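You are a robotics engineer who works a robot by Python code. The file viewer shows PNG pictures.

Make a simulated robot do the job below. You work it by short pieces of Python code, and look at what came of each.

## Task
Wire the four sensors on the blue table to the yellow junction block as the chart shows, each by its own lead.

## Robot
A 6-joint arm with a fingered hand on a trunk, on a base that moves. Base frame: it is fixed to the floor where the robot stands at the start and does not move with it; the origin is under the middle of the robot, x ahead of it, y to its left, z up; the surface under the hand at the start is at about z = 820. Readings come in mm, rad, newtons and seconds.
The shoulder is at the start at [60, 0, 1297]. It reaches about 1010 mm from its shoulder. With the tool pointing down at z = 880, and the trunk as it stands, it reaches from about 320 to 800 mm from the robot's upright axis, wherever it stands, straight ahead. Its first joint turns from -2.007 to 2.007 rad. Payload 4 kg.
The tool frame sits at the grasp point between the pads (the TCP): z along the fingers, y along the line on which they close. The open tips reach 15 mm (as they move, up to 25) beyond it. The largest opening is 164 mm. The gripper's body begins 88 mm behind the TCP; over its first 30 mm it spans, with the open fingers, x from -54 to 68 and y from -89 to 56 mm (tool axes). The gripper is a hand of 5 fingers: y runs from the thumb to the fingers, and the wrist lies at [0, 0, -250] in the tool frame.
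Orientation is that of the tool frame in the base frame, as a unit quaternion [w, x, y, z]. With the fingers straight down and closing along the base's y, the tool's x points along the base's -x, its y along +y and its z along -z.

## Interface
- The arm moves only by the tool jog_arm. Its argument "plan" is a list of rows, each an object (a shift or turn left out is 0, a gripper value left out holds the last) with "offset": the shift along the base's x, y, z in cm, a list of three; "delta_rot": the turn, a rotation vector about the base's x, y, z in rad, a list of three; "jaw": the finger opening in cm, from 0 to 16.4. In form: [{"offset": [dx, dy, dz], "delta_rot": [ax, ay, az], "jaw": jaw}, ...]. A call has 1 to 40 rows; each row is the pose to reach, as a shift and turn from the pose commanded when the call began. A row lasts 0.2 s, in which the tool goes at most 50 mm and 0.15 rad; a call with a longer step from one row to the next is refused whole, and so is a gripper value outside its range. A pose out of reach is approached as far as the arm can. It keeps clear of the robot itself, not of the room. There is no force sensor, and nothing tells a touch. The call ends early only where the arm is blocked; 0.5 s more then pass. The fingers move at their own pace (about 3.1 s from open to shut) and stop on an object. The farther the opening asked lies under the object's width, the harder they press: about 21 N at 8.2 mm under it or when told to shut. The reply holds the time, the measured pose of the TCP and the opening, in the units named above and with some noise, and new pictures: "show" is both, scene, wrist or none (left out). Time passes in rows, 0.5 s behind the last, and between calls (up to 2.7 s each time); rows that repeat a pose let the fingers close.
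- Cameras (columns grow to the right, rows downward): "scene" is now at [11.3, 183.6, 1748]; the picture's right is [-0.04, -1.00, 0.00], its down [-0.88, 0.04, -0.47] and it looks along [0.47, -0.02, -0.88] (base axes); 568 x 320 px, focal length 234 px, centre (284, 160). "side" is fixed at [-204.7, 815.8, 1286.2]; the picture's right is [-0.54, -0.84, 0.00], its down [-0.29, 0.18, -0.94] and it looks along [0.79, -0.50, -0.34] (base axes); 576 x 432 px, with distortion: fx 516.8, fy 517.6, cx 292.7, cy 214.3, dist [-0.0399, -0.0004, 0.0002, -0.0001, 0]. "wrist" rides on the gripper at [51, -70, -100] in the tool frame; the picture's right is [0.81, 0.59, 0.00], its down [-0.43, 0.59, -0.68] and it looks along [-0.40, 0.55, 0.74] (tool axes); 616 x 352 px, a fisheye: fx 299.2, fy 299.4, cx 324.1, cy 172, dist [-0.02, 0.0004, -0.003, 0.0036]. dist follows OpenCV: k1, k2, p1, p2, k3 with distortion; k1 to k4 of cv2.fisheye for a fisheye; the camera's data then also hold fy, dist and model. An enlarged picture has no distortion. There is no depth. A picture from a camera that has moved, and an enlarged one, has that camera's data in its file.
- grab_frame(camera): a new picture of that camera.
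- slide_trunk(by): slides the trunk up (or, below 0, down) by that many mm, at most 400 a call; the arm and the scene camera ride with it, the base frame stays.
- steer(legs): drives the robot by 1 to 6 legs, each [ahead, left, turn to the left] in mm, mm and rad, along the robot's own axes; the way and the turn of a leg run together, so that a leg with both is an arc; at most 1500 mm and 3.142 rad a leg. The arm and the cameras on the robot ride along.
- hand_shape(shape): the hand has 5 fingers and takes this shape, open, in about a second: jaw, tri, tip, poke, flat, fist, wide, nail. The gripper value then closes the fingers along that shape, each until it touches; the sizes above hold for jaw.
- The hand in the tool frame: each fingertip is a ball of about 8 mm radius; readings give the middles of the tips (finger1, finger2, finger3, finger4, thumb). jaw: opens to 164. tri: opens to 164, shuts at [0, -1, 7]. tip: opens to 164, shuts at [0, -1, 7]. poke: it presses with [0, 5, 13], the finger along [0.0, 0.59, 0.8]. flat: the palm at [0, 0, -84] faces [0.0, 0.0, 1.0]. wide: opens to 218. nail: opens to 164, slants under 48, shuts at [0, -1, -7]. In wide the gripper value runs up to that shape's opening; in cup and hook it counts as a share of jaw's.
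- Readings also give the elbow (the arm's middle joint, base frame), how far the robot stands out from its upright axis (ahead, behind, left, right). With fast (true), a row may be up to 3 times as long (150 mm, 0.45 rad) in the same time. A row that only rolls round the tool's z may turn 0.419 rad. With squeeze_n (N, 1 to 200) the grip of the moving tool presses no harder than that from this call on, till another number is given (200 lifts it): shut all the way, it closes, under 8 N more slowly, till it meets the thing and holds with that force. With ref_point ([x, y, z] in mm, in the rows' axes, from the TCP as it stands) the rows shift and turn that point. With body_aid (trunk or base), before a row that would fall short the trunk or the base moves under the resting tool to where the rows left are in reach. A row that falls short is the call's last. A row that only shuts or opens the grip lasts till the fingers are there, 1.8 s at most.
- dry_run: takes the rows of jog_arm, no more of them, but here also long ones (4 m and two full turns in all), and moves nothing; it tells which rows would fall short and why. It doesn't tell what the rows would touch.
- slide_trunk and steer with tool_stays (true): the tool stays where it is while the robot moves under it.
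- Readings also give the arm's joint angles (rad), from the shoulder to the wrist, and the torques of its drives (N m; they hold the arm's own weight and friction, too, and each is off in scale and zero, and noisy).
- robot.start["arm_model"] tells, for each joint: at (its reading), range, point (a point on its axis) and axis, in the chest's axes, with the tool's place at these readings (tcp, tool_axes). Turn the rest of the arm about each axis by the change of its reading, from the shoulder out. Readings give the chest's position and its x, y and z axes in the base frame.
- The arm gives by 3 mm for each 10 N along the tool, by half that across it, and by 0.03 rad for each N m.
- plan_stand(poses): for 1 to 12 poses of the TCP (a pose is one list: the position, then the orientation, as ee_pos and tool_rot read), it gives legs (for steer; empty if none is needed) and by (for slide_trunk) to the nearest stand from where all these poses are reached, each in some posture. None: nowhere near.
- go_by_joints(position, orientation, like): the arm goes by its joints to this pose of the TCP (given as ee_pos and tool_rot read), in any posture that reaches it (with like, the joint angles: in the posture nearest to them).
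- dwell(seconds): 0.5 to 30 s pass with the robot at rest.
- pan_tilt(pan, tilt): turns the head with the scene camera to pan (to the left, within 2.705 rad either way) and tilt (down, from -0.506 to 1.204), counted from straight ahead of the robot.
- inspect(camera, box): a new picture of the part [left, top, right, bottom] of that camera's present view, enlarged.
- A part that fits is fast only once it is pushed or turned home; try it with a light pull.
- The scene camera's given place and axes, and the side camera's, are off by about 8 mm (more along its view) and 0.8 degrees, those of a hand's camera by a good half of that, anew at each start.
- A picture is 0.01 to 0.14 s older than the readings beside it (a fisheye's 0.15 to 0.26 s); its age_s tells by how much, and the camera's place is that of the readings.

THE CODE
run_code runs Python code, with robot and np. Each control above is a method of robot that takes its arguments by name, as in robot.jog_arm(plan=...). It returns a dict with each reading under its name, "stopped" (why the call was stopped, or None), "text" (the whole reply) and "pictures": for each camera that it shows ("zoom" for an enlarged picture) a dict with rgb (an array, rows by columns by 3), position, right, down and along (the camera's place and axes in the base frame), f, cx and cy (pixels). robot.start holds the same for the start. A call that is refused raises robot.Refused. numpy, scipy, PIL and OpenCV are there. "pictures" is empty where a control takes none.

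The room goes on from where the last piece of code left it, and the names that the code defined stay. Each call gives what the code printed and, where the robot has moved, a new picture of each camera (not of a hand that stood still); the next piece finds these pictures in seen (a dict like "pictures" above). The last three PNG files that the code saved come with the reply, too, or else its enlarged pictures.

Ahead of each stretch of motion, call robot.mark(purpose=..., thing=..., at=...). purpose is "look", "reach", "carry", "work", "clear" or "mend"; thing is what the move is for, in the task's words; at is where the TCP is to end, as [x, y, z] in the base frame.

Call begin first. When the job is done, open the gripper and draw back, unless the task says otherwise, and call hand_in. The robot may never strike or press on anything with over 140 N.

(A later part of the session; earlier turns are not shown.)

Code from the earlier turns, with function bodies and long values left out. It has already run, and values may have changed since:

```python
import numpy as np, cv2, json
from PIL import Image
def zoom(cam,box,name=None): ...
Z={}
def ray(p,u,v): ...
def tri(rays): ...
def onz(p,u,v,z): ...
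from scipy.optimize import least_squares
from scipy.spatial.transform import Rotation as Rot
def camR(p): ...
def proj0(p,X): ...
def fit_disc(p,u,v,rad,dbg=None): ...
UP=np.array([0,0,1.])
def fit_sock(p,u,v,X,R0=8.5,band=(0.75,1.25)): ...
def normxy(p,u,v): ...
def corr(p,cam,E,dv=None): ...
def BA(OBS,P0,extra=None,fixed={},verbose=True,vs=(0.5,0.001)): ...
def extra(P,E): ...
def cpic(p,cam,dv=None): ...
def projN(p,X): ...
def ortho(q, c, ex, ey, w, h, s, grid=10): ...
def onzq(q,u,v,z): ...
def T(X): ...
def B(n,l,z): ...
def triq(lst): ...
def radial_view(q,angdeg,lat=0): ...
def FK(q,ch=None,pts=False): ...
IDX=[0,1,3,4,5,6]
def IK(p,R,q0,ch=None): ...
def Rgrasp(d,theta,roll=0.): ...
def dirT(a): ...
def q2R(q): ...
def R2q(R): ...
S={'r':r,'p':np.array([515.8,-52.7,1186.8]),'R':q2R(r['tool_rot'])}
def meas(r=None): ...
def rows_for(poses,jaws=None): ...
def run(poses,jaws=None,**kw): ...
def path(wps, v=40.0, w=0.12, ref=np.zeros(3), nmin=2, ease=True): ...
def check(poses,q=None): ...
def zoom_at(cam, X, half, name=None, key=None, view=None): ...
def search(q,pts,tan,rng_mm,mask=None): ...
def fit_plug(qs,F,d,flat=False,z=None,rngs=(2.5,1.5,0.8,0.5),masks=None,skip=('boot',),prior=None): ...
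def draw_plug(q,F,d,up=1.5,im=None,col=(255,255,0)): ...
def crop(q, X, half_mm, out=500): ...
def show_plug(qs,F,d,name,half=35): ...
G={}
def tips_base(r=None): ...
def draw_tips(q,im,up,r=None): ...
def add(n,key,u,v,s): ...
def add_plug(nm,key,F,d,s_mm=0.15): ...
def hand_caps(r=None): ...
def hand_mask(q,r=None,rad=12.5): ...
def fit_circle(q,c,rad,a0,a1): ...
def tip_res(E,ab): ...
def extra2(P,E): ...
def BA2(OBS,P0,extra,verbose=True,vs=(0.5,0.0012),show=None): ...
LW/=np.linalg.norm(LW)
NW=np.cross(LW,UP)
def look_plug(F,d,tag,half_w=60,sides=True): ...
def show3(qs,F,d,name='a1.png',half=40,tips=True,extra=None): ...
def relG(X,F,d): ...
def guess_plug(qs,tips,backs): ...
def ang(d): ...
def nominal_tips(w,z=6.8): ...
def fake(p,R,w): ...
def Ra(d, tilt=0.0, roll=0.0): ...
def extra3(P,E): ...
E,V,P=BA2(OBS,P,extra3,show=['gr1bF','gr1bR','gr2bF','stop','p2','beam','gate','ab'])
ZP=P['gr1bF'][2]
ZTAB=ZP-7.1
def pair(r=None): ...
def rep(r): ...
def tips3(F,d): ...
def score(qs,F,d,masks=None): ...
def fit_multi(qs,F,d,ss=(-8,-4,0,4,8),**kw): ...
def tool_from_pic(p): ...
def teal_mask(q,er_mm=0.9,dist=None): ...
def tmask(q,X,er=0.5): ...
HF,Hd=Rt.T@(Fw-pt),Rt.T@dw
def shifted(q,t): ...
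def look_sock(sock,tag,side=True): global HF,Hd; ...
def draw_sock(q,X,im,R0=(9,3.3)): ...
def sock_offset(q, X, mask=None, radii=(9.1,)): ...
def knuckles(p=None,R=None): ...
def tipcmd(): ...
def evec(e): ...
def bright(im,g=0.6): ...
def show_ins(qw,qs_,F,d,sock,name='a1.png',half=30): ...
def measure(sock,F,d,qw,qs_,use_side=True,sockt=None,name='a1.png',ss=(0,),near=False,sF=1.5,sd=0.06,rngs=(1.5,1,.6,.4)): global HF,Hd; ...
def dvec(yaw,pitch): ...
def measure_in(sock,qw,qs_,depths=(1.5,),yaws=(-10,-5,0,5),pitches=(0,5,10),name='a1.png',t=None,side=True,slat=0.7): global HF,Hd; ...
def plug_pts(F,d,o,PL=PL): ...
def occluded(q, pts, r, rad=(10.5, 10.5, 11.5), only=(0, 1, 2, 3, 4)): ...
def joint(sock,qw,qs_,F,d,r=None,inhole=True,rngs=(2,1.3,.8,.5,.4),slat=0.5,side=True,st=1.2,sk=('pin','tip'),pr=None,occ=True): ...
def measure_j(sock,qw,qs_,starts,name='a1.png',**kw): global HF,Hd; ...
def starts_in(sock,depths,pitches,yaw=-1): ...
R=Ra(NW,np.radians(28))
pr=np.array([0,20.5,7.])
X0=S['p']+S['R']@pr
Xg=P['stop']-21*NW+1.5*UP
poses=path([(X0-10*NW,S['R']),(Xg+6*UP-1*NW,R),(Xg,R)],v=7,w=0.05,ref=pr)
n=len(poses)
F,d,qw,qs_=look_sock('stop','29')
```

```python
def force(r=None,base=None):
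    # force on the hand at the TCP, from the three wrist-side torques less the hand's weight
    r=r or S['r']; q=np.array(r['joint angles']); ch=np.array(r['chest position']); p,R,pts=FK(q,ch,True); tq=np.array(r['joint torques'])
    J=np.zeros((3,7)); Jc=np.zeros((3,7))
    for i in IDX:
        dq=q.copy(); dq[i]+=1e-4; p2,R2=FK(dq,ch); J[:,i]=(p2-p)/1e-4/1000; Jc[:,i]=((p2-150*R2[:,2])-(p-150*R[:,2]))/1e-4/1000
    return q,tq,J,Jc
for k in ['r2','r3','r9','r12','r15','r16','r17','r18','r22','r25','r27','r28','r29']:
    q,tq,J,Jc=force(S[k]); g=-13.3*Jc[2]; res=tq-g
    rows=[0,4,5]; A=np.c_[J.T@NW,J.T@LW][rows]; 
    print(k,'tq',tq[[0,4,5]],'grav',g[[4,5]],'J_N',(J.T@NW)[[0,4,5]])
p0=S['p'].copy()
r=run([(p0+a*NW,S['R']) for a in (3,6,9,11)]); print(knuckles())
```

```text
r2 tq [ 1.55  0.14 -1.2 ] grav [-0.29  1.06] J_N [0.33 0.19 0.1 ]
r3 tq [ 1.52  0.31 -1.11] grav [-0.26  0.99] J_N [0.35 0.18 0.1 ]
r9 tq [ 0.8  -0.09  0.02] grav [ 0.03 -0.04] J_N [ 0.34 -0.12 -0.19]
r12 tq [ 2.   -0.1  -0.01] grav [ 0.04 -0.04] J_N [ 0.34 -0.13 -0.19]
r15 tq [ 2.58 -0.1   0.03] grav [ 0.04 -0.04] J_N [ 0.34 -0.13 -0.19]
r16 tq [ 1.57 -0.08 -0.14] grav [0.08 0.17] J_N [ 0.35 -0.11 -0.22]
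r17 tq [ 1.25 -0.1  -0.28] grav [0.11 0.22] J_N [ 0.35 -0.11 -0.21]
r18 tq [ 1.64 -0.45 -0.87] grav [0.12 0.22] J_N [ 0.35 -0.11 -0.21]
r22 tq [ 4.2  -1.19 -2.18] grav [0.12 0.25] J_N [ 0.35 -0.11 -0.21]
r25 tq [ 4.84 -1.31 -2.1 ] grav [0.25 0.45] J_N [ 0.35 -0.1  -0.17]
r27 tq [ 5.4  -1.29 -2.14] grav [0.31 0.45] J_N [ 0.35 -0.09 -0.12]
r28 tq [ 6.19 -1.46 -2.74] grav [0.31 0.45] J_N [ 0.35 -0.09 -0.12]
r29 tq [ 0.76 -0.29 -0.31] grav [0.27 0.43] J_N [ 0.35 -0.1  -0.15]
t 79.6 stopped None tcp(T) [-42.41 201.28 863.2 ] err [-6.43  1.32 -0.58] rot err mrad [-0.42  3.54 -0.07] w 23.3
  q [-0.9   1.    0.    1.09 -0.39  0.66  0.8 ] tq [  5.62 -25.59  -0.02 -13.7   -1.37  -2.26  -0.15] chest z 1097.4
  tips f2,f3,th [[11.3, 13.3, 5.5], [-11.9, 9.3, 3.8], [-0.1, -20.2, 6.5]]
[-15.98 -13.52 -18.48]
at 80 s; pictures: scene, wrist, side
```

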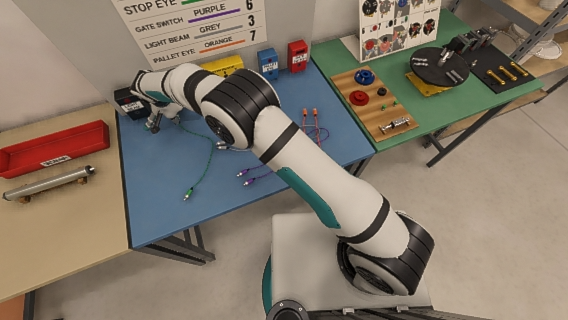

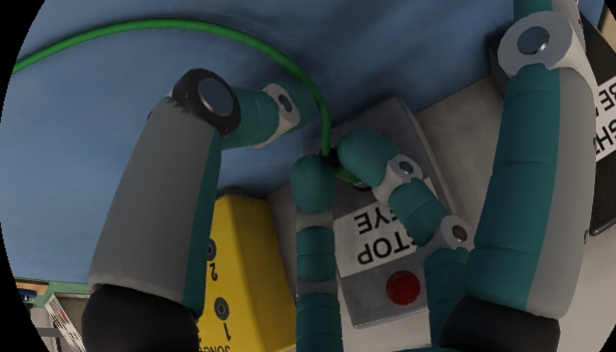

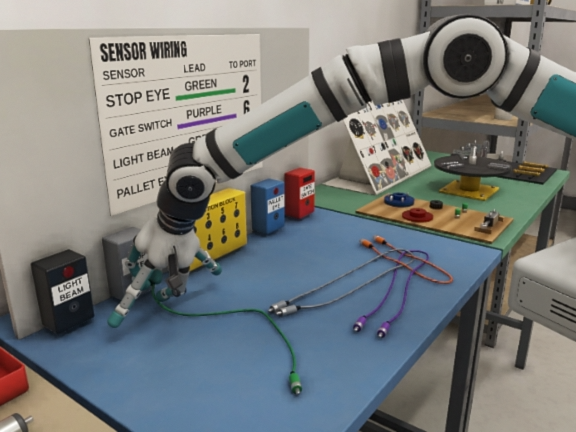

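```python
F,d,qw,qs_=look_sock('stop','30')
e,dj,t=measure_j('stop',qw,qs_,starts_in('stop',(5,8,10),(0,4),yaw=0))
```

```text
score 48.2 tip-socket [9.59 0.15 0.48] yaw,pitch [1.35 4.01] cam shift [ 1.07 -1.39  1.62]
score 47.0 tip-socket [9.63 0.17 0.49] yaw,pitch [1.48 4.13] cam shift [ 0.61 -1.23  1.77]
score 37.6 tip-socket [0.23 3.93 2.43] yaw,pitch [ 2.32 -2.22] cam shift [ 0.64 -1.29  1.76]
in hand [-2.06 37.46 18.86] [0.02 0.92 0.4 ]
at 80 s; pictures: a1.png
```

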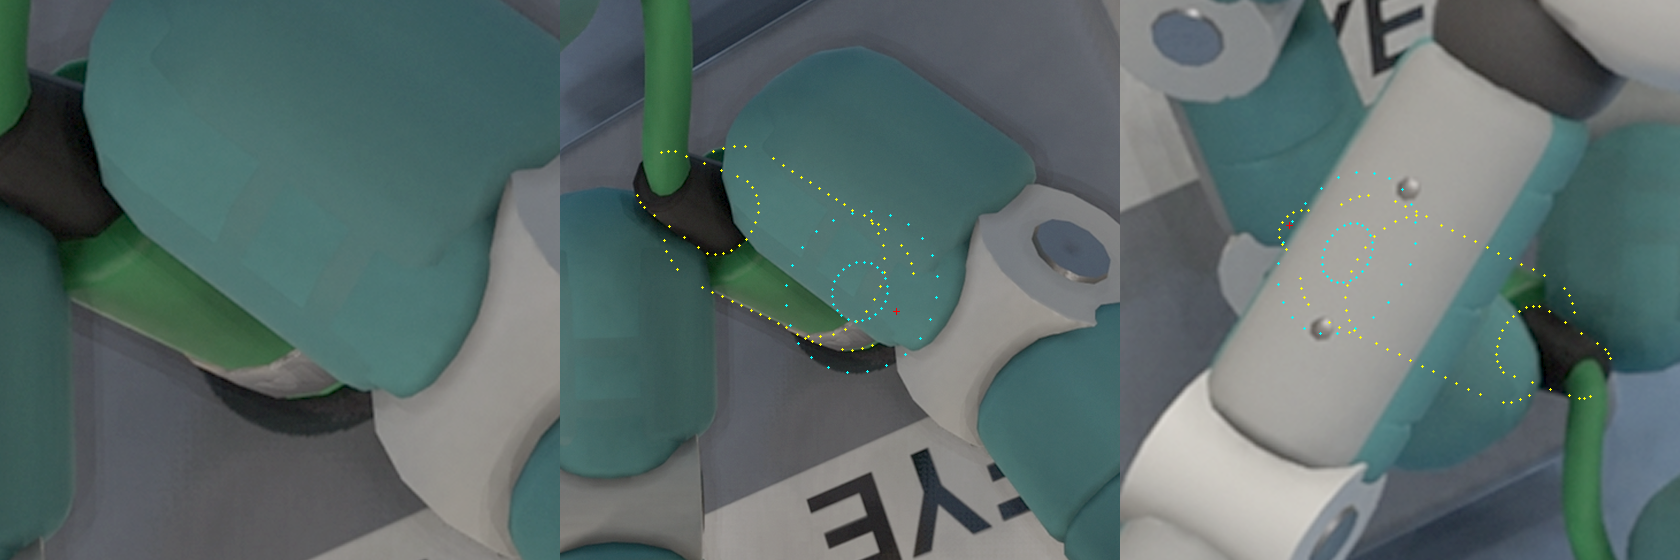

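```python
R=Ra(NW,np.radians(31)); pr=np.array([0,20.5,7.]); X0=S['p']+S['R']@pr
Xg=P['stop']-15*NW+0.5*UP
poses=path([(X0-9*NW,S['R']),(Xg,R)],v=4,w=0.05,ref=pr)
n=len(poses); r=run(poses+[poses[-1]]*9,[3.7]*n+[2.0]*9); print(knuckles())
r=run([(S['p']-2*NW,S['R']),(S['p']-4*NW,S['R']),(S['p']-5.5*NW,S['R'])])
```

```text
t 84.5 stopped None tcp(T) [-36.95 201.02 861.8 ] err [-0.67  1.06  0.13] rot err mrad [-5.05  4.46  2.68] w 20.4
  q [-0.9   1.    0.    1.12 -0.48  0.6   0.88] tq [  2.75 -26.55   0.08 -11.17  -0.54  -0.66  -0.07] chest z 1097.4
  tips f2,f3,th [[11.8, 15.7, 8.4], [-12.2, 17.0, 8.3], [-0.3, -18.1, 6.9]]
[-12.95  -6.68  -8.46]
t 85.6 stopped None tcp(T) [-40.34 199.43 861.8 ] err [ 1.44 -0.54  0.13] rot err mrad [-2.07  5.39  1.83] w 20.4
  q [-0.9   0.98  0.    1.15 -0.49  0.59  0.89] tq [  0.36 -26.17  -0.2   -9.4   -0.02   0.07  -0.03] chest z 1097.0
  tips f2,f3,th [[12.5, 16.6, 7.7], [-12.2, 17.0, 8.3], [-0.3, -18.1, 6.9]]
at 86 s; pictures: scene, wrist, side
```

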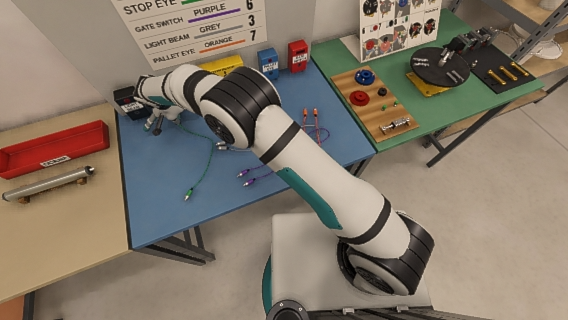

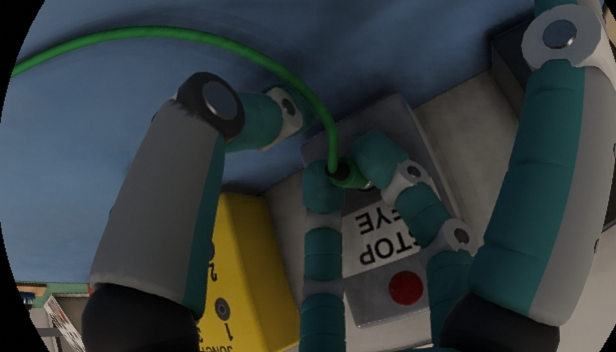

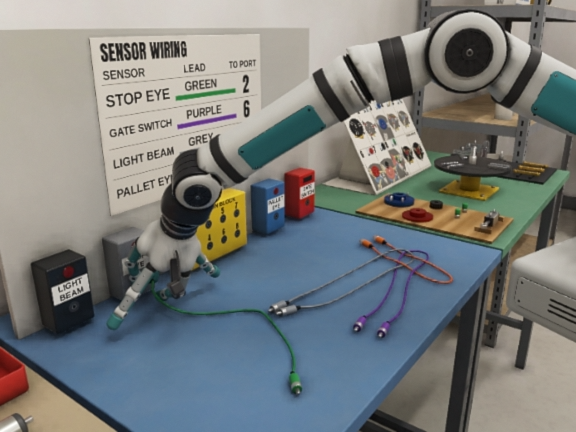

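```python
F,d,qw,qs_=look_sock('stop','31')
e,dj,t=measure_j('stop',qw,qs_,starts_in('stop',(3,5,8,10),(0,4),yaw=0))
```

```text
score 33.0 tip-socket [ 1.22 -0.13  3.07] yaw,pitch [-8.03 -5.56] cam shift [ 5.03 -0.18 -0.36]
score 31.4 tip-socket [4.84 0.1  2.69] yaw,pitch [-4.85 -3.68] cam shift [ 3.93  0.51 -0.13]
score 27.9 tip-socket [ 1.73 -0.45  3.46] yaw,pitch [-7.87 -2.05] cam shift [0.74 1.67 0.81]
in hand [ 1.87 26.38  7.02] [-0.14  0.8   0.59]
at 86 s; pictures: a1.png
```

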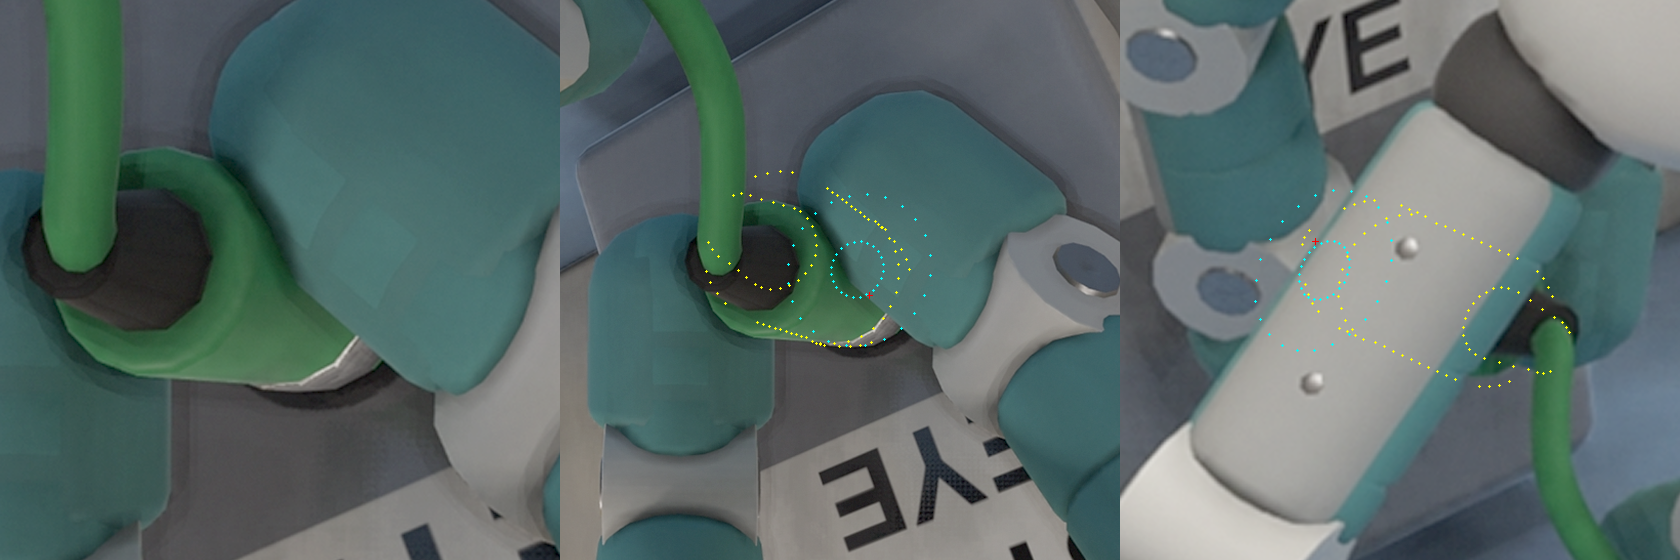

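```python
e,dj,t=measure_j('stop',qw,qs_,starts_in('stop',(7,10),(-5,-9),yaw=0)+starts_in('stop',(9,),(-6,),yaw=-4))
```

```text
score 53.3 tip-socket [ 9.58 -0.12 -0.48] yaw,pitch [ 0.33 -5.64] cam shift [ 1.31  0.82 -0.96]
score 53.0 tip-socket [ 9.11  0.01 -0.29] yaw,pitch [ 0.29 -5.49] cam shift [ 0.86  0.96 -0.85]
score 43.6 tip-socket [-0.82  0.23  2.19] yaw,pitch [ -8.79 -10.06] cam shift [16.93 -4.09 -3.59]
in hand [-0.57 35.16 15.67] [0.01 0.81 0.59]
at 86 s; pictures: a1.png
```

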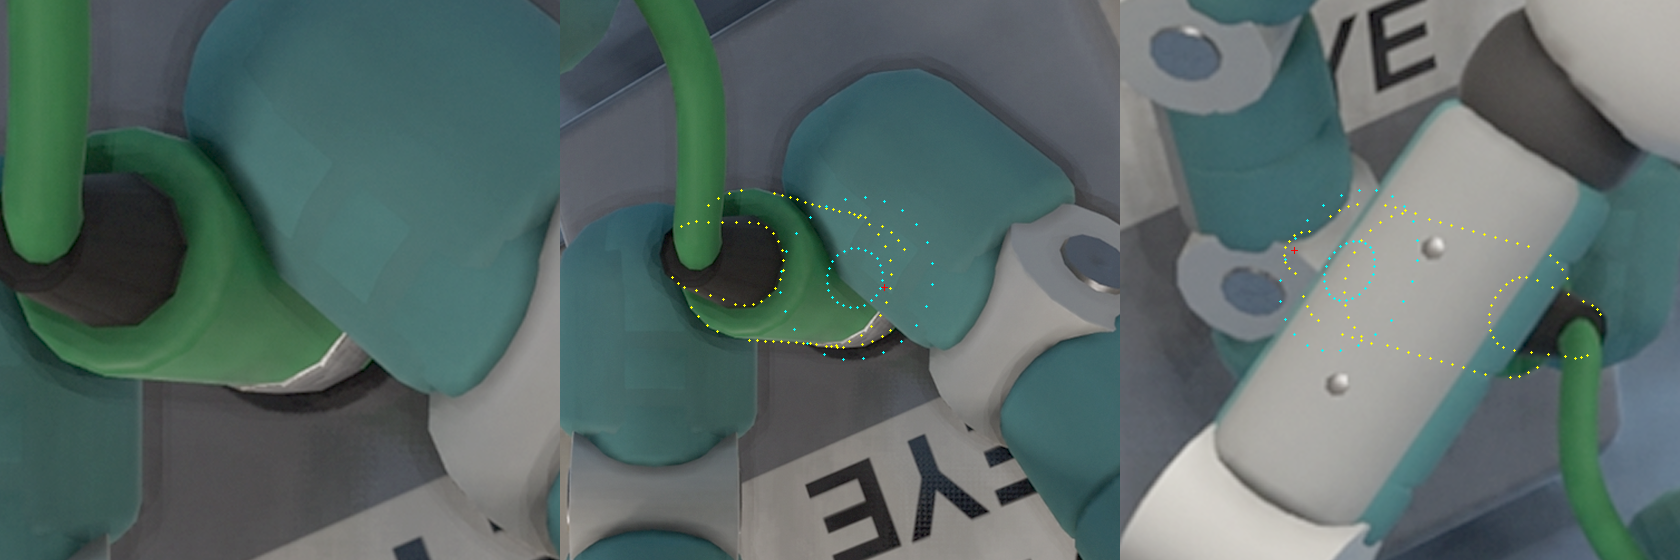

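```python
def locate_side(tip,back,name='a1.png',key='sl'):
    # tip, back: rough pixels in the full side picture
    ps=cpic(robot.start['pictures']['side'],'side'); a=onzq(ps,*tip,ZP); b=onzq(ps,*back,ZP); d=(a-b)/np.linalg.norm(a-b)
    zoom_at('side',(a+b)/2,48,None,key); q=cpic(Z[key],'side'); best=None
    for dy in (-12,0,12):
        d0=Rot.from_rotvec(UP*np.radians(dy)).apply(d); F0=(a+b)/2+14*d0
        F,d1=fit_multi([q],F0,d0,ss=(-6,0,6),flat=True,z=ZP,skip=()); sc=score([q],F,d1)
        if best is None or sc>best[0]: best=(sc,F,d1)
    sc,F,d=best; d[2]=0; print('score',round(sc),T(F),ang(d))
    if name: Image.fromarray(draw_plug(crop(q,F-14*d,50,600),F,d,1)).save(name)
    return F,d
G['gr2']=locate_side((296,395),(295,371))
Z['sx']=zoom('side',[240,280,400,400],'a2.png')
```

```text
score 57 [-382.75  240.57  827.47] [136.57   0.  ]
at 86 s; pictures: a1.png, a2.png
```

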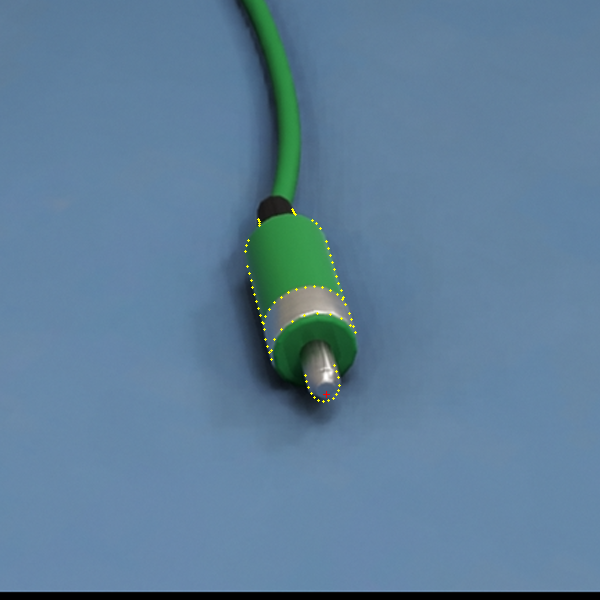

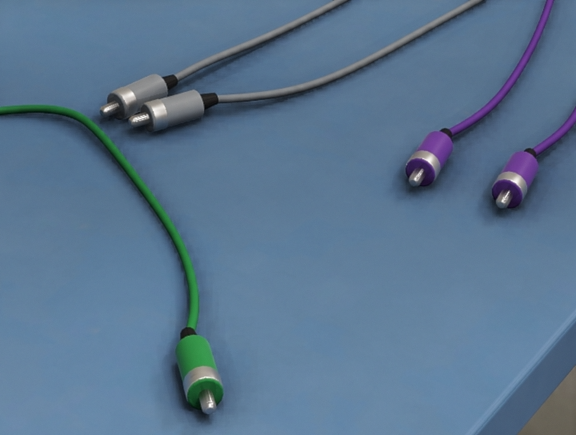

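```python
p0=S['p'].copy(); R0=S['R']
robot.mark(purpose='clear',thing='green plug in STOP EYE',at=(p0-40*NW+40*UP).tolist())
r=run([(p0+5*NW-1*UP,R0),(p0+10*NW-1.5*UP,R0),(p0+6*NW-1.5*UP,R0),(p0+4*NW-1.5*UP,R0),(p0+2*NW-1*UP,R0)],[None,None,3.6,3.6,3.6])
F,d=G['gr2']; R=Ra(d,0.); ref=np.array([0,20.,7.])
X=S['p']+S['R']@ref
robot.mark(purpose='reach',thing='second green plug',at=(F-45*d+10*UP).tolist())
wps=[(X-6*NW+16*UP,R0),(X-40*NW+65*UP,Ra(dirT(8),np.radians(22))),(B(-230,225,935),Ra(dirT(85),np.radians(6))),(F-30*d+50*UP,R)]
poses=path(wps,v=36,w=0.135,ref=ref); check(poses)
r=run(poses,[3.6]*len(poses))
```

```text
t 87.1 stopped None tcp(T) [-40.   199.19 861.4 ] err [-0.22 -0.78  0.73] rot err mrad [-2.07  5.39  1.83] w 39.1
  q [-0.9   0.99  0.    1.14 -0.49  0.59  0.89] tq [  2.59 -25.54   0.03 -10.99  -0.67  -0.5    0.04] chest z 1097.9
  tips f2,f3,th [[14.0, 21.4, 5.3], [-12.7, 22.9, 5.4], [0.7, -25.8, 6.9]]
25 rows; q min [-1.08  0.54  0.    1.17 -0.49  0.6  -1.67] max [-0.88  0.96  0.    1.78  0.1   1.    0.89] step [0.02 0.04 0.   0.04 0.14 0.07 0.18]
t 93.3 stopped None tcp(T) [-346.55  207.04  884.3 ] err [-0.12  0.84 -0.17] rot err mrad [0.55 2.77 0.15] w 36.6
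  q [-1.08  0.54  0.    1.77  0.    0.83 -1.67] tq [  1.32 -17.42  -0.23  -8.35  -0.15  -0.06  -0.1 ] chest z 1098.2
  tips f2,f3,th [[14.7, 20.8, 6.0], [-14.5, 21.0, 7.3], [0.7, -25.8, 6.9]]
at 93 s; pictures: scene, wrist, side
```

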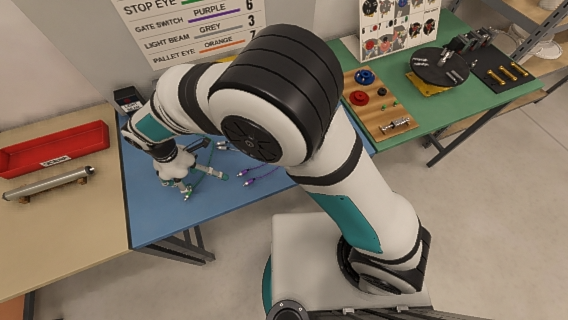

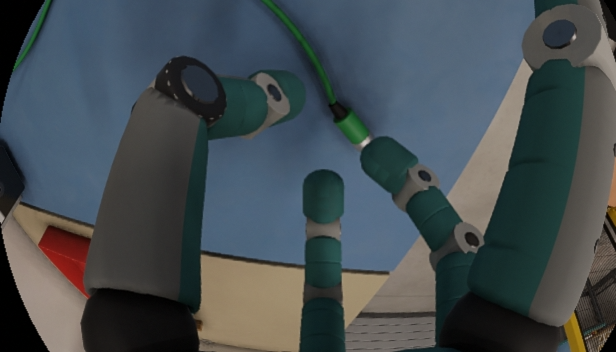

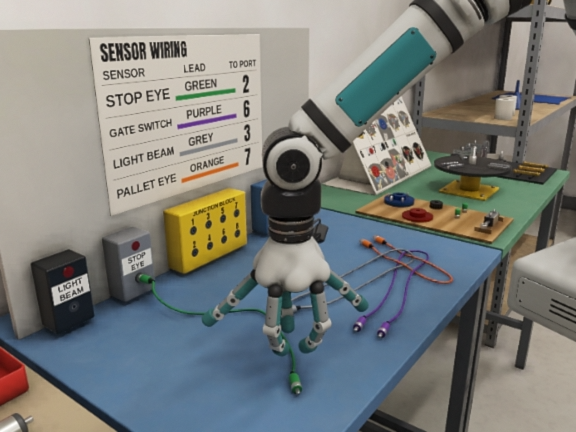

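```python
def check_seat(sock,name=None,key='sk'):
    zoom_at('side',P[sock]-15*NW,48,None,key); q=cpic(Z[key],'side'); X=P[sock]; best=None
    for dp in (5,8,10):
        for p_ in (-3,4):
            d0=dvec(0,p_)
            def pr(F_,d_):
                w=F_+8*d_-X; w=w-d_*((w@NW)/(d_@NW)); return [w@LW/0.3,w[2]/0.3,(d_@LW)/0.04]
            F,d=fit_plug([q],X+(dp-10)*d0,d0,rngs=(2,1.2,.6,.4),skip=('pin','tip'),prior=pr); sc=score([q],F,d)
            if best is None or sc>best[0]: best=(sc,F,d)
    sc,F,d=best; print(sock,'score',round(sc),'depth',round((F+10*d-X)@NW,2),'yaw,pitch',ang(d))
    c=crop(q,X-15*NW,32,520); c['rgb']=bright(c['rgb'],0.75); im=np.hstack([c['rgb'].copy(),draw_sock(c,X,draw_plug(c,F,d,1))])
    if name: Image.fromarray(im).save(name)
    return im
check_seat('stop','a2.png')
def locate_wrist(F,d,tag,name='a1.png',ss=(-3,0,3),z=None,flat=True):
    zoom_at('wrist',F-18*d,60,None,'w'+tag,'w'+tag); q=cpic(Z['w'+tag],'wrist'); S['r'+tag]=S['r']
    Fw,dw=fit_multi([q],F,d,ss=ss,flat=flat,z=(ZP if z is None else z) if flat else None,masks=[tmask(q,F)],skip=())
    print('wrist',T(Fw),ang(dw),'shift',relG(Fw,F,d),'score',round(score([q],Fw,dw)))
    c=crop(q,Fw-18*dw,45,700); Image.fromarray(draw_plug(c,Fw,dw,1)).save(name); return Fw,dw
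F,d=locate_wrist(*G['gr2'],'32')
```

```text
stop score 65 depth 9.86 yaw,pitch [ 1.79 -3.67]
wrist [-378.79  240.29  827.44] [137.52  -0.02] shift [-3.07  2.51 -0.02] score 58
at 93 s; pictures: a2.png, a1.png
```

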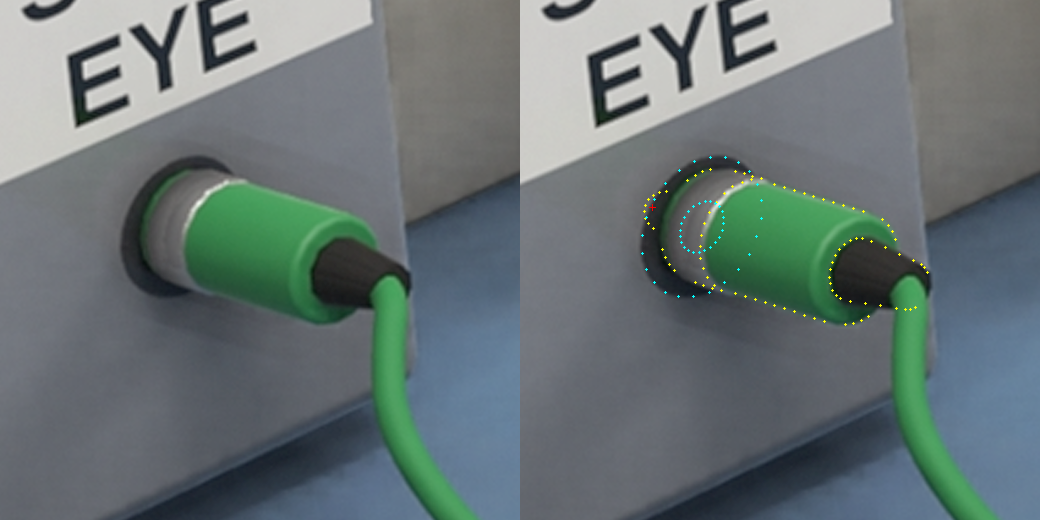

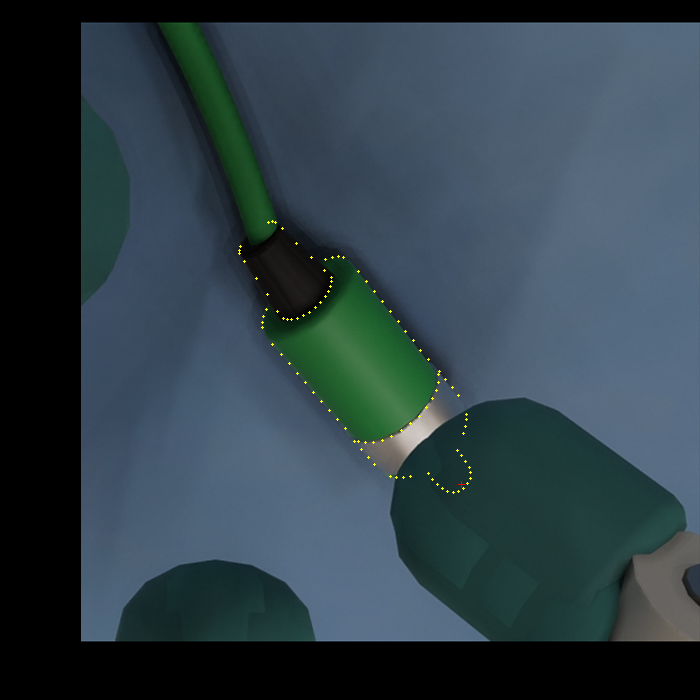

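```python
G['gr2']=(F,d); R=Ra(d,0.); ref=np.array([0,20.9,6.8])
X=F-30.5*d; X[2]=ZTAB+8.8
poses=path([(X+14*UP,R),(X,R)],v=12,ref=ref)
r=run(poses); tips3(F,d)
```

```text
t 94.9 stopped None tcp(T) [-341.15  205.2   837.4 ] err [-0.27 -0.38  1.43] rot err mrad [-0.48  4.73  3.53] w 36.6
  q [-1.07  0.64  0.    1.76  0.    0.74 -1.7 ] tq [  0.87 -18.61   0.08  -7.83  -0.06  -0.15  -0.01] chest z 1098.3
  tips f2,f3,th [[14.7, 20.8, 6.0], [-14.5, 21.0, 7.3], [0.7, -25.8, 6.9]]
  rel [[-30.7, -15.2, 4.1], [-30.4, 13.9, 2.7], [-77.2, -1.1, 2.9]]
at 95 s; pictures: scene, wrist, side
```

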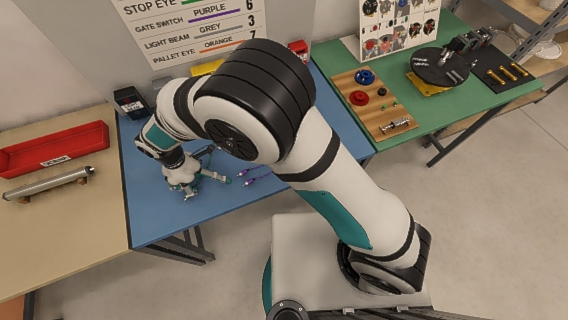

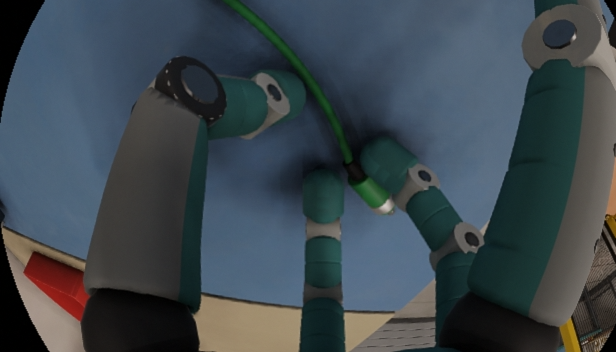

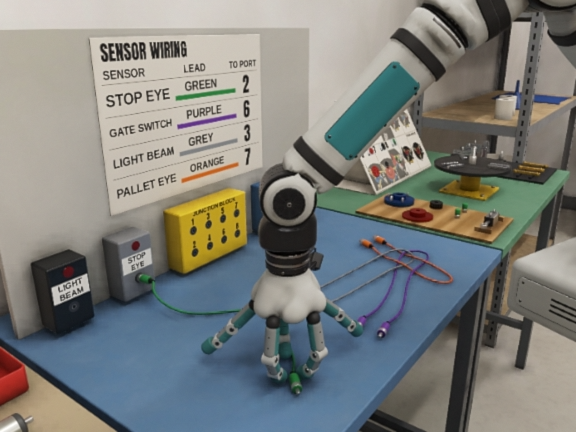

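```python
def hand_rel(F,d,key):
    pt,Rt=tool_from_pic(Z[key]); ft=S['r']['fingertips']
    print('tips rel plug (s,right,up)',[relG(pt+Rt@np.array(ft[i]),F,d).round(1).tolist() for i in (1,2,4)],'in hand',Rt.T@(F-pt),Rt.T@d); return Rt.T@(F-pt),Rt.T@d
F,d=locate_wrist(F,d,'33'); hand_rel(F,d,'w33')
```

```text
wrist [-380.85  241.24  827.46] [137.08  -0.77] shift [ 2.16 -0.68  0.02] score 53
tips rel plug (s,right,up) [[-33.4, -14.1, 2.0], [-32.9, 15.1, 0.7], [-79.8, 0.3, 0.4]] in hand [ 0.26 54.03  8.55] [-0.01  1.    0.02]
at 95 s; pictures: a1.png
```

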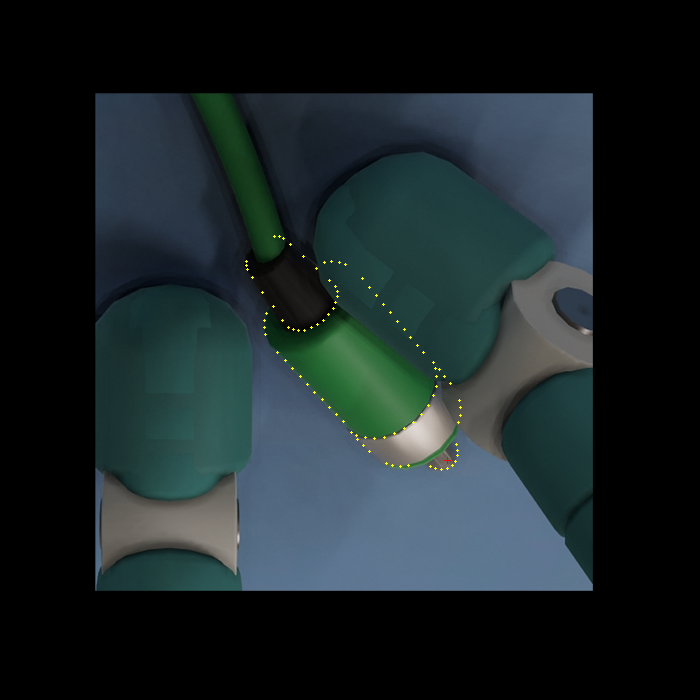

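```python
p1=S['p']+3.5*d-0.3*UP
r=run([(p1,S['R'])]*9,[None,None]+[1.1]*7); tips3(F,d)
```

```text
t 97.4 stopped None tcp(T) [-342.44  208.57  834.2 ] err [ 1.01  0.61 -1.42] rot err mrad [-0.48  4.73  3.53] w 12.4
  q [-1.08  0.64  0.    1.76  0.    0.74 -1.69] tq [  1.14 -18.41   0.27  -7.82  -0.07  -0.07   0.03] chest z 1098.2
  tips f2,f3,th [[9.9, 8.2, 4.8], [-9.2, 7.1, 5.0], [-0.2, -6.4, 3.2]]
  rel [[-42.3, -7.8, 1.4], [-43.2, 11.3, 1.2], [-56.8, 2.5, 2.7]]
at 97 s; pictures: scene, wrist, side
```

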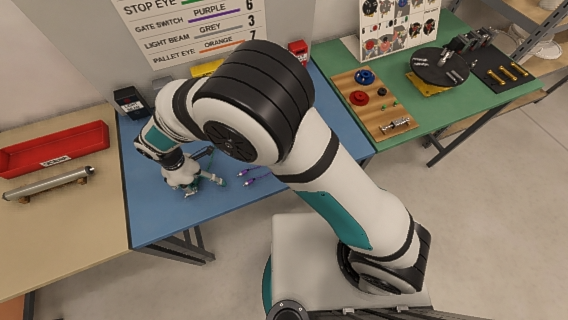

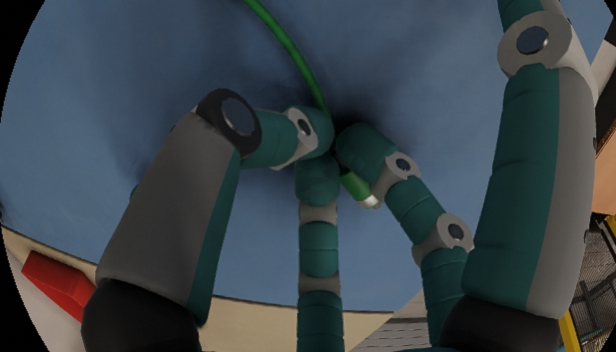

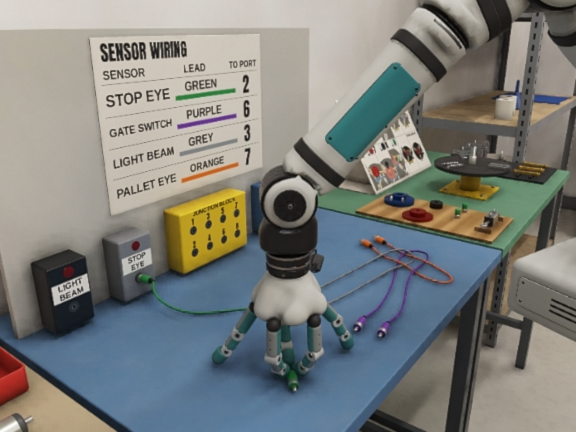

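```python
F1,d1=locate_wrist(F-3*d,d,'34',ss=(-4,0,4)); hand_rel(F1,d1,'w34')
zoom_at('side',F-20*d,48,'a2.png','s34')
```

```text
wrist [-375.58  238.86  827.46] [139.23   0.  ] shift [-2.48  1.84 -0.07] score 24
tips rel plug (s,right,up) [[-35.8, -12.9, 3.2], [-37.5, 6.1, 3.0], [-50.7, -3.3, 4.8]] in hand [-1.97 44.39  7.98] [0.03 1.   0.  ]
at 97 s; pictures: a1.png, a2.png
```

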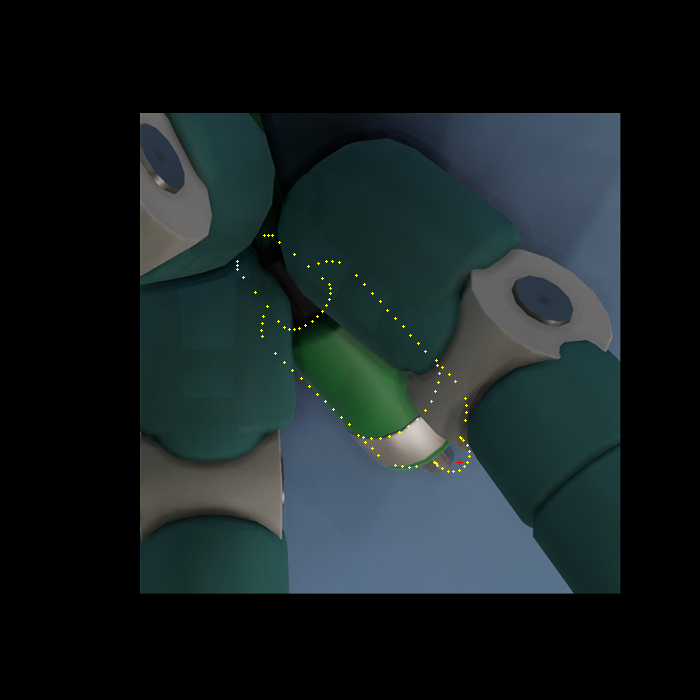

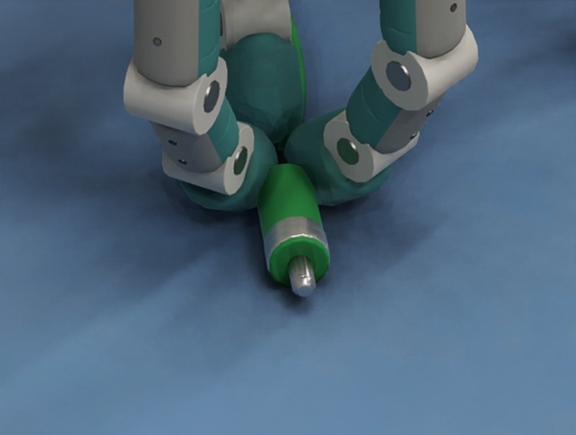

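```python
robot.mark(purpose='carry',thing='second green plug to port 2',at=(P['p2']-60*NW).tolist())
p0=S['p'].copy()
r=run([(p0+h*UP,S['R']) for h in (4,12,22,32,40)])
```

```text
t 98.8 stopped None tcp(T) [-342.92  208.44  874.6 ] err [ 0.53  0.47 -1.02] rot err mrad [-0.48  4.73  3.53] w 12.7
  q [-1.08  0.56  0.    1.76  0.    0.81 -1.69] tq [  1.7  -17.52   0.53  -8.95  -0.07  -0.05  -0.01] chest z 1098.2
  tips f2,f3,th [[10.1, 10.4, 6.2], [-8.8, 9.1, 5.3], [0.3, -9.2, 4.1]]
at 99 s; pictures: scene, wrist, side
```

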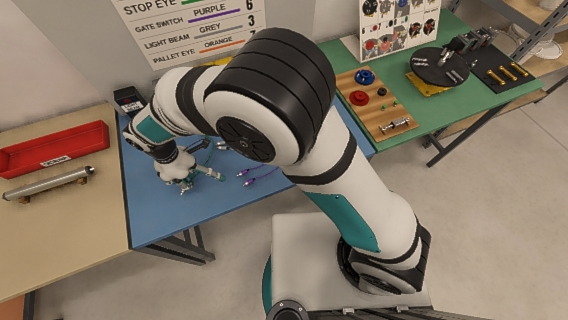

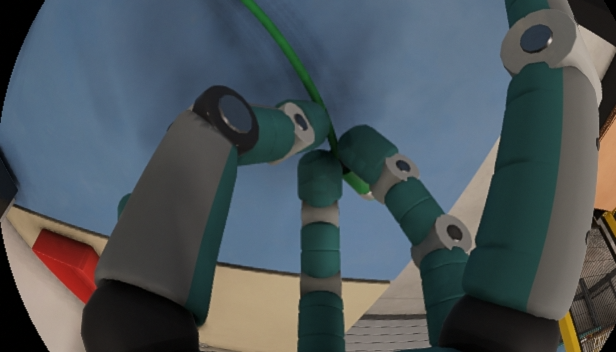

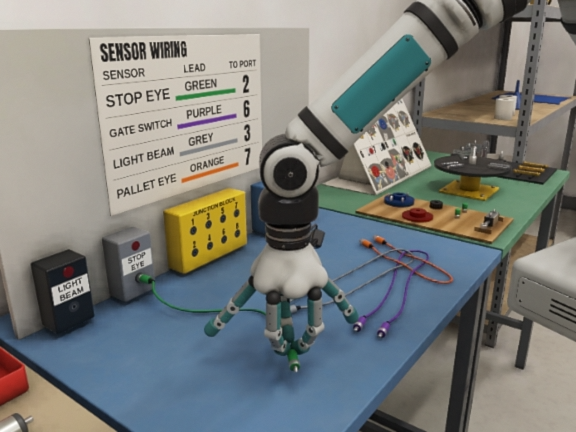

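```python
def joint_free(qw,qs_,F,d,r=None,rngs=(2.5,1.5,.8,.5,.4),st=1.2,side=True,sk=()):
    t=np.zeros(3); F=F.copy(); d=d.copy(); r=r or S['r']; mw=tmask(qw,F,0.3); ms=tmask(qs_,F,0.3)
    for rg in rngs:
        qq=shifted(qw,t); dat=[]
        for q,m,isw in ((qq,mw,1),(qs_,ms,0))[:2 if side else 1]:
            pts,tan,tag=plug_pts(F,d,q['position']); tg,nr,wt,sc=search(q,pts,tan,rg,m)
            wt=wt*~occluded(q,pts,r,rad=(9.5,9.5,9.5) if isw else (11,11,9.5))*np.array([x not in sk for x in tag]); dat.append((q,pts,tg,nr,wt,sc,isw))
        rt=np.cross(d,UP);rt/=np.linalg.norm(rt);u=np.cross(rt,d); C=F-14*d
        def f(x):
            Rr=Rot.from_rotvec((x[3]*u+x[4]*rt)/30).as_matrix()
            return np.concatenate([((projN(q,(pts-C)@Rr.T+C+x[:3]-isw*x[5:])-tg)*nr).sum(1)*wt/sc/0.15 for q,pts,tg,nr,wt,sc,isw in dat]+[(t+x[5:])/st,x[:5]/4])
        s=least_squares(f,np.zeros(8),loss='cauchy',f_scale=1.5); x=s.x
        d=Rot.from_rotvec((x[3]*u+x[4]*rt)/30).as_matrix()@d; F=C+x[:3]+14*d; t=t+x[5:]
    W=np.concatenate([dd[4] for dd in dat]); rs=s.fun[:len(W)]
    return (W*np.exp(-(rs/np.maximum(W,1e-3)/2)**2)).sum(),F,d,t
def in_hand(tag,HF0,Hd0,pitches=(-10,0,10),dys=(-3,2),side=True,name='a1.png',yaws=(0,)):
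    global HF,Hd
    pw=robot.grab_frame(camera='wrist')['pictures']['wrist']; pt,Rt=tool_from_pic(pw); F=pt+Rt@HF0; d=Rt@Hd0
    zoom_at('wrist',F-14*d,55,None,'w'+tag,'w'+tag); zoom_at('side',F-14*d,48,None,'s'+tag); S['r'+tag]=S['r']
    qw,qs_=cpic(Z['w'+tag],'wrist'),cpic(Z['s'+tag],'side'); res=[]
    for p_ in pitches:
      for y_ in yaws:
        for dy in dys:
            h=Rot.from_rotvec([np.radians(p_),0,np.radians(y_)]).apply(Hd0); f_=HF0-30*Hd0+(30+dy)*h
            res.append(joint_free(qw,qs_,pt+Rt@f_,Rt@h,side=side))
    res.sort(key=lambda x:-x[0]); pt,Rt=tool_from_pic(Z['w'+tag])
    for sc,F,d,t in res[:3]: print('score',round(sc,1),'in hand',Rt.T@(F-t-pt),Rt.T@d,'shift',t)
    sc,F,d,t=res[0]; HF,Hd=Rt.T@(F-t-pt),Rt.T@d
    ims=[]
    for q in (shifted(qw,t),qs_):
        c=crop(q,F-14*d,32,600); c['rgb']=bright(c['rgb'],0.7); ims.append(draw_plug(c,F,d,1))
    Image.fromarray(np.hstack(ims)).save(name)
in_hand('35',np.array([-0.5,43.5,7.5]),np.array([0,1.,0]))
```

```text
score 49.0 in hand [-0.89 42.53 11.79] [-0.04  0.99  0.15] shift [ 1.07 -0.61  0.24]
score 43.9 in hand [ 2.37 37.75  5.88] [-0.03  0.99  0.16] shift [  1.55   0.27 -15.24]
score 39.5 in hand [ 0.81 40.24  8.45] [-0.01  1.    0.08] shift [2.47 0.44 0.38]
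at 99 s; pictures: a1.png
```

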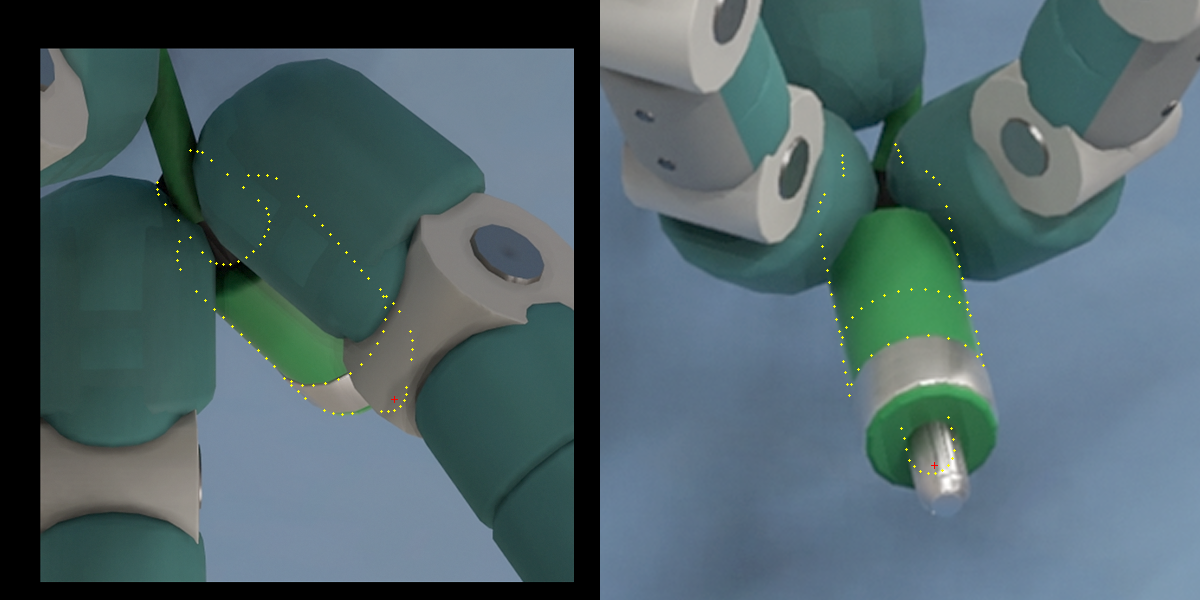

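```python
in_hand('35',np.array([-1.5,44.5,15]),np.array([-0.04,0.97,0.24]),pitches=(-4,0,5),dys=(-2,1))
```

```text
score 56.7 in hand [-2.44 45.72 15.22] [-0.03  0.99  0.16] shift [ 0.14 -2.54  0.09]
score 55.9 in hand [-2.45 45.79 15.18] [-0.03  0.99  0.16] shift [ 0.04 -2.48  0.17]
score 55.3 in hand [ 0.72 39.89  8.99] [-0.02  0.99  0.14] shift [-0.09 -0.46 -9.66]
at 99 s; pictures: a1.png
```

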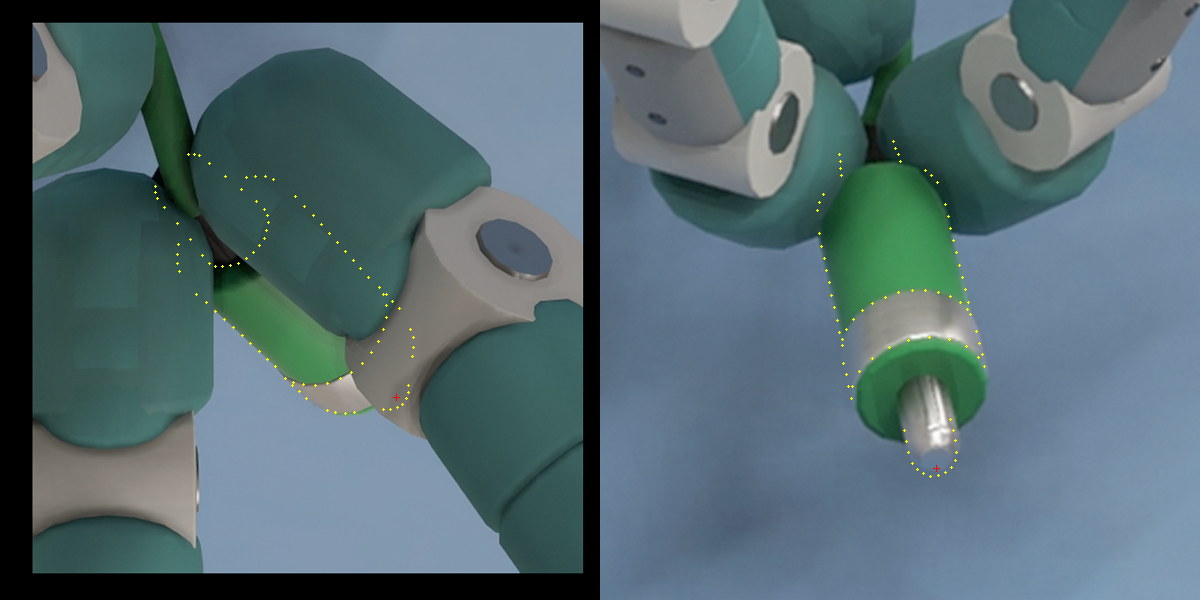

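```python
HF=np.array([-1.9,44.8,14.3]); Hd=np.array([-0.03,0.987,0.16])
def Rfor(d_world,Hd,roll=0.):
    # hand orientation that puts the in-hand direction Hd along d_world, the hand's x kept level
    tilt=np.arctan2(Hd[2],Hd[1]); R=Ra(d_world,tilt,roll); v=R@Hd; ax=np.cross(v,d_world)
    return Rot.from_rotvec(ax).as_matrix()@R
tipH=HF+10*Hd; Rg=Rfor(NW,Hd); X=P['p2']
wps=[(B(-330,275,900),Ra(dirT(100),np.radians(3))),(B(-190,220,925),Ra(dirT(45),np.radians(6))),(B(-75,95,900),Ra(dirT(5),np.radians(9))),(X-36*NW+4*UP,Rg),(X-22*NW,Rg)]
poses=path(wps,v=34,w=0.13,ref=tipH); check(poses)
r=run(poses)
```

```text
26 rows; q min [-1.08  0.53  0.    1.2  -0.06  0.82 -1.64] max [-0.68  0.89  0.    1.75  0.06  0.9   0.34] step [0.03 0.04 0.   0.07 0.02 0.02 0.13]
t 104.5 stopped None tcp(T) [-79.63  63.84 872.8 ] err [-0.97  0.8   0.11] rot err mrad [-4.43  3.85  5.95] w 12.3
  q [-0.68  0.89  0.    1.21 -0.06  0.89  0.32] tq [  1.89 -23.44  -0.19 -10.03  -0.14  -0.34   0.02] chest z 1098.9
  tips f2,f3,th [[8.1, 11.1, 7.1], [-8.2, 10.8, 6.4], [0.1, -14.0, 6.4]]
at 104 s; pictures: scene, wrist, side
```

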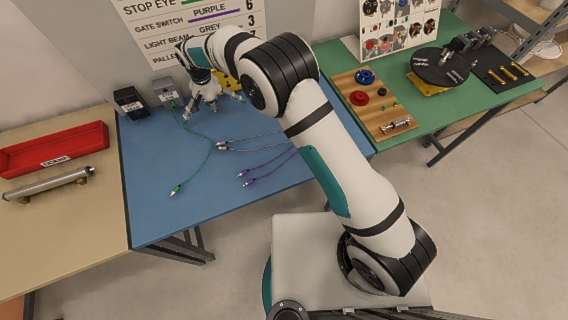

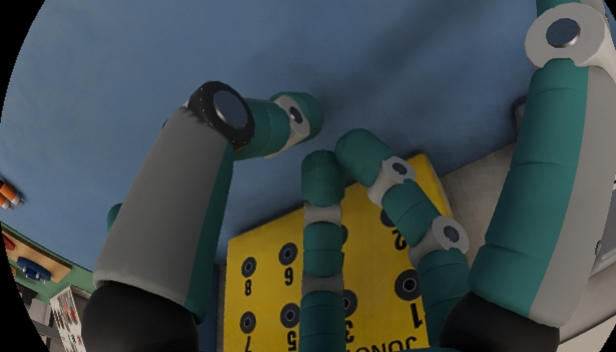

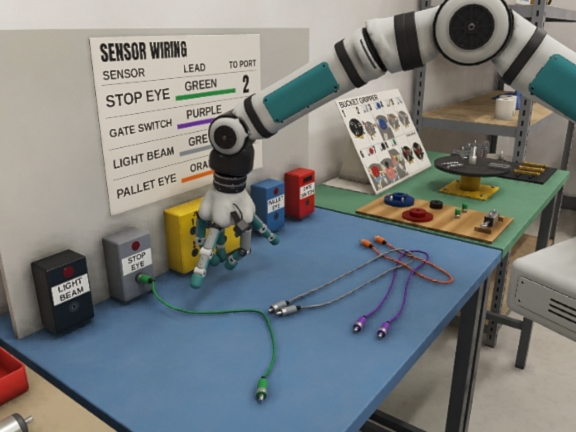

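```python
F,d,qw,qs_=look_sock('p2','36')
def starts_hand(F,d,pitches=(-5,0,6),dys=(0,)):
    rt=np.cross(d,UP); out=[]
    for p_ in pitches:
        for dy in dys:
            h=Rot.from_rotvec(rt*np.radians(p_)).apply(d); out.append((F-33*d+(33+dy)*h,h))
    return out
e,dj,t=measure_j('p2',qw,qs_,starts_hand(F,d,dys=(-2,1)),inhole=False,sk=())
Z['sx']=zoom('side',[130,190,300,320],'a2.png')
```

```text
score 29.0 tip-socket [-12.62  -1.22  -0.34] yaw,pitch [ 4.06 13.75] cam shift [-0.08 -0.65 -0.1 ]
score 26.3 tip-socket [-23.91   9.27   2.37] yaw,pitch [16.97  4.54] cam shift [-0.6  -0.49  0.16]
score 25.5 tip-socket [-22.31   1.05   4.77] yaw,pitch [ 1.09 12.89] cam shift [-0.93 -0.37  0.34]
in hand [-5.03 54.29 17.65] [ 0.03  1.   -0.08]
at 104 s; pictures: a1.png, a2.png
```

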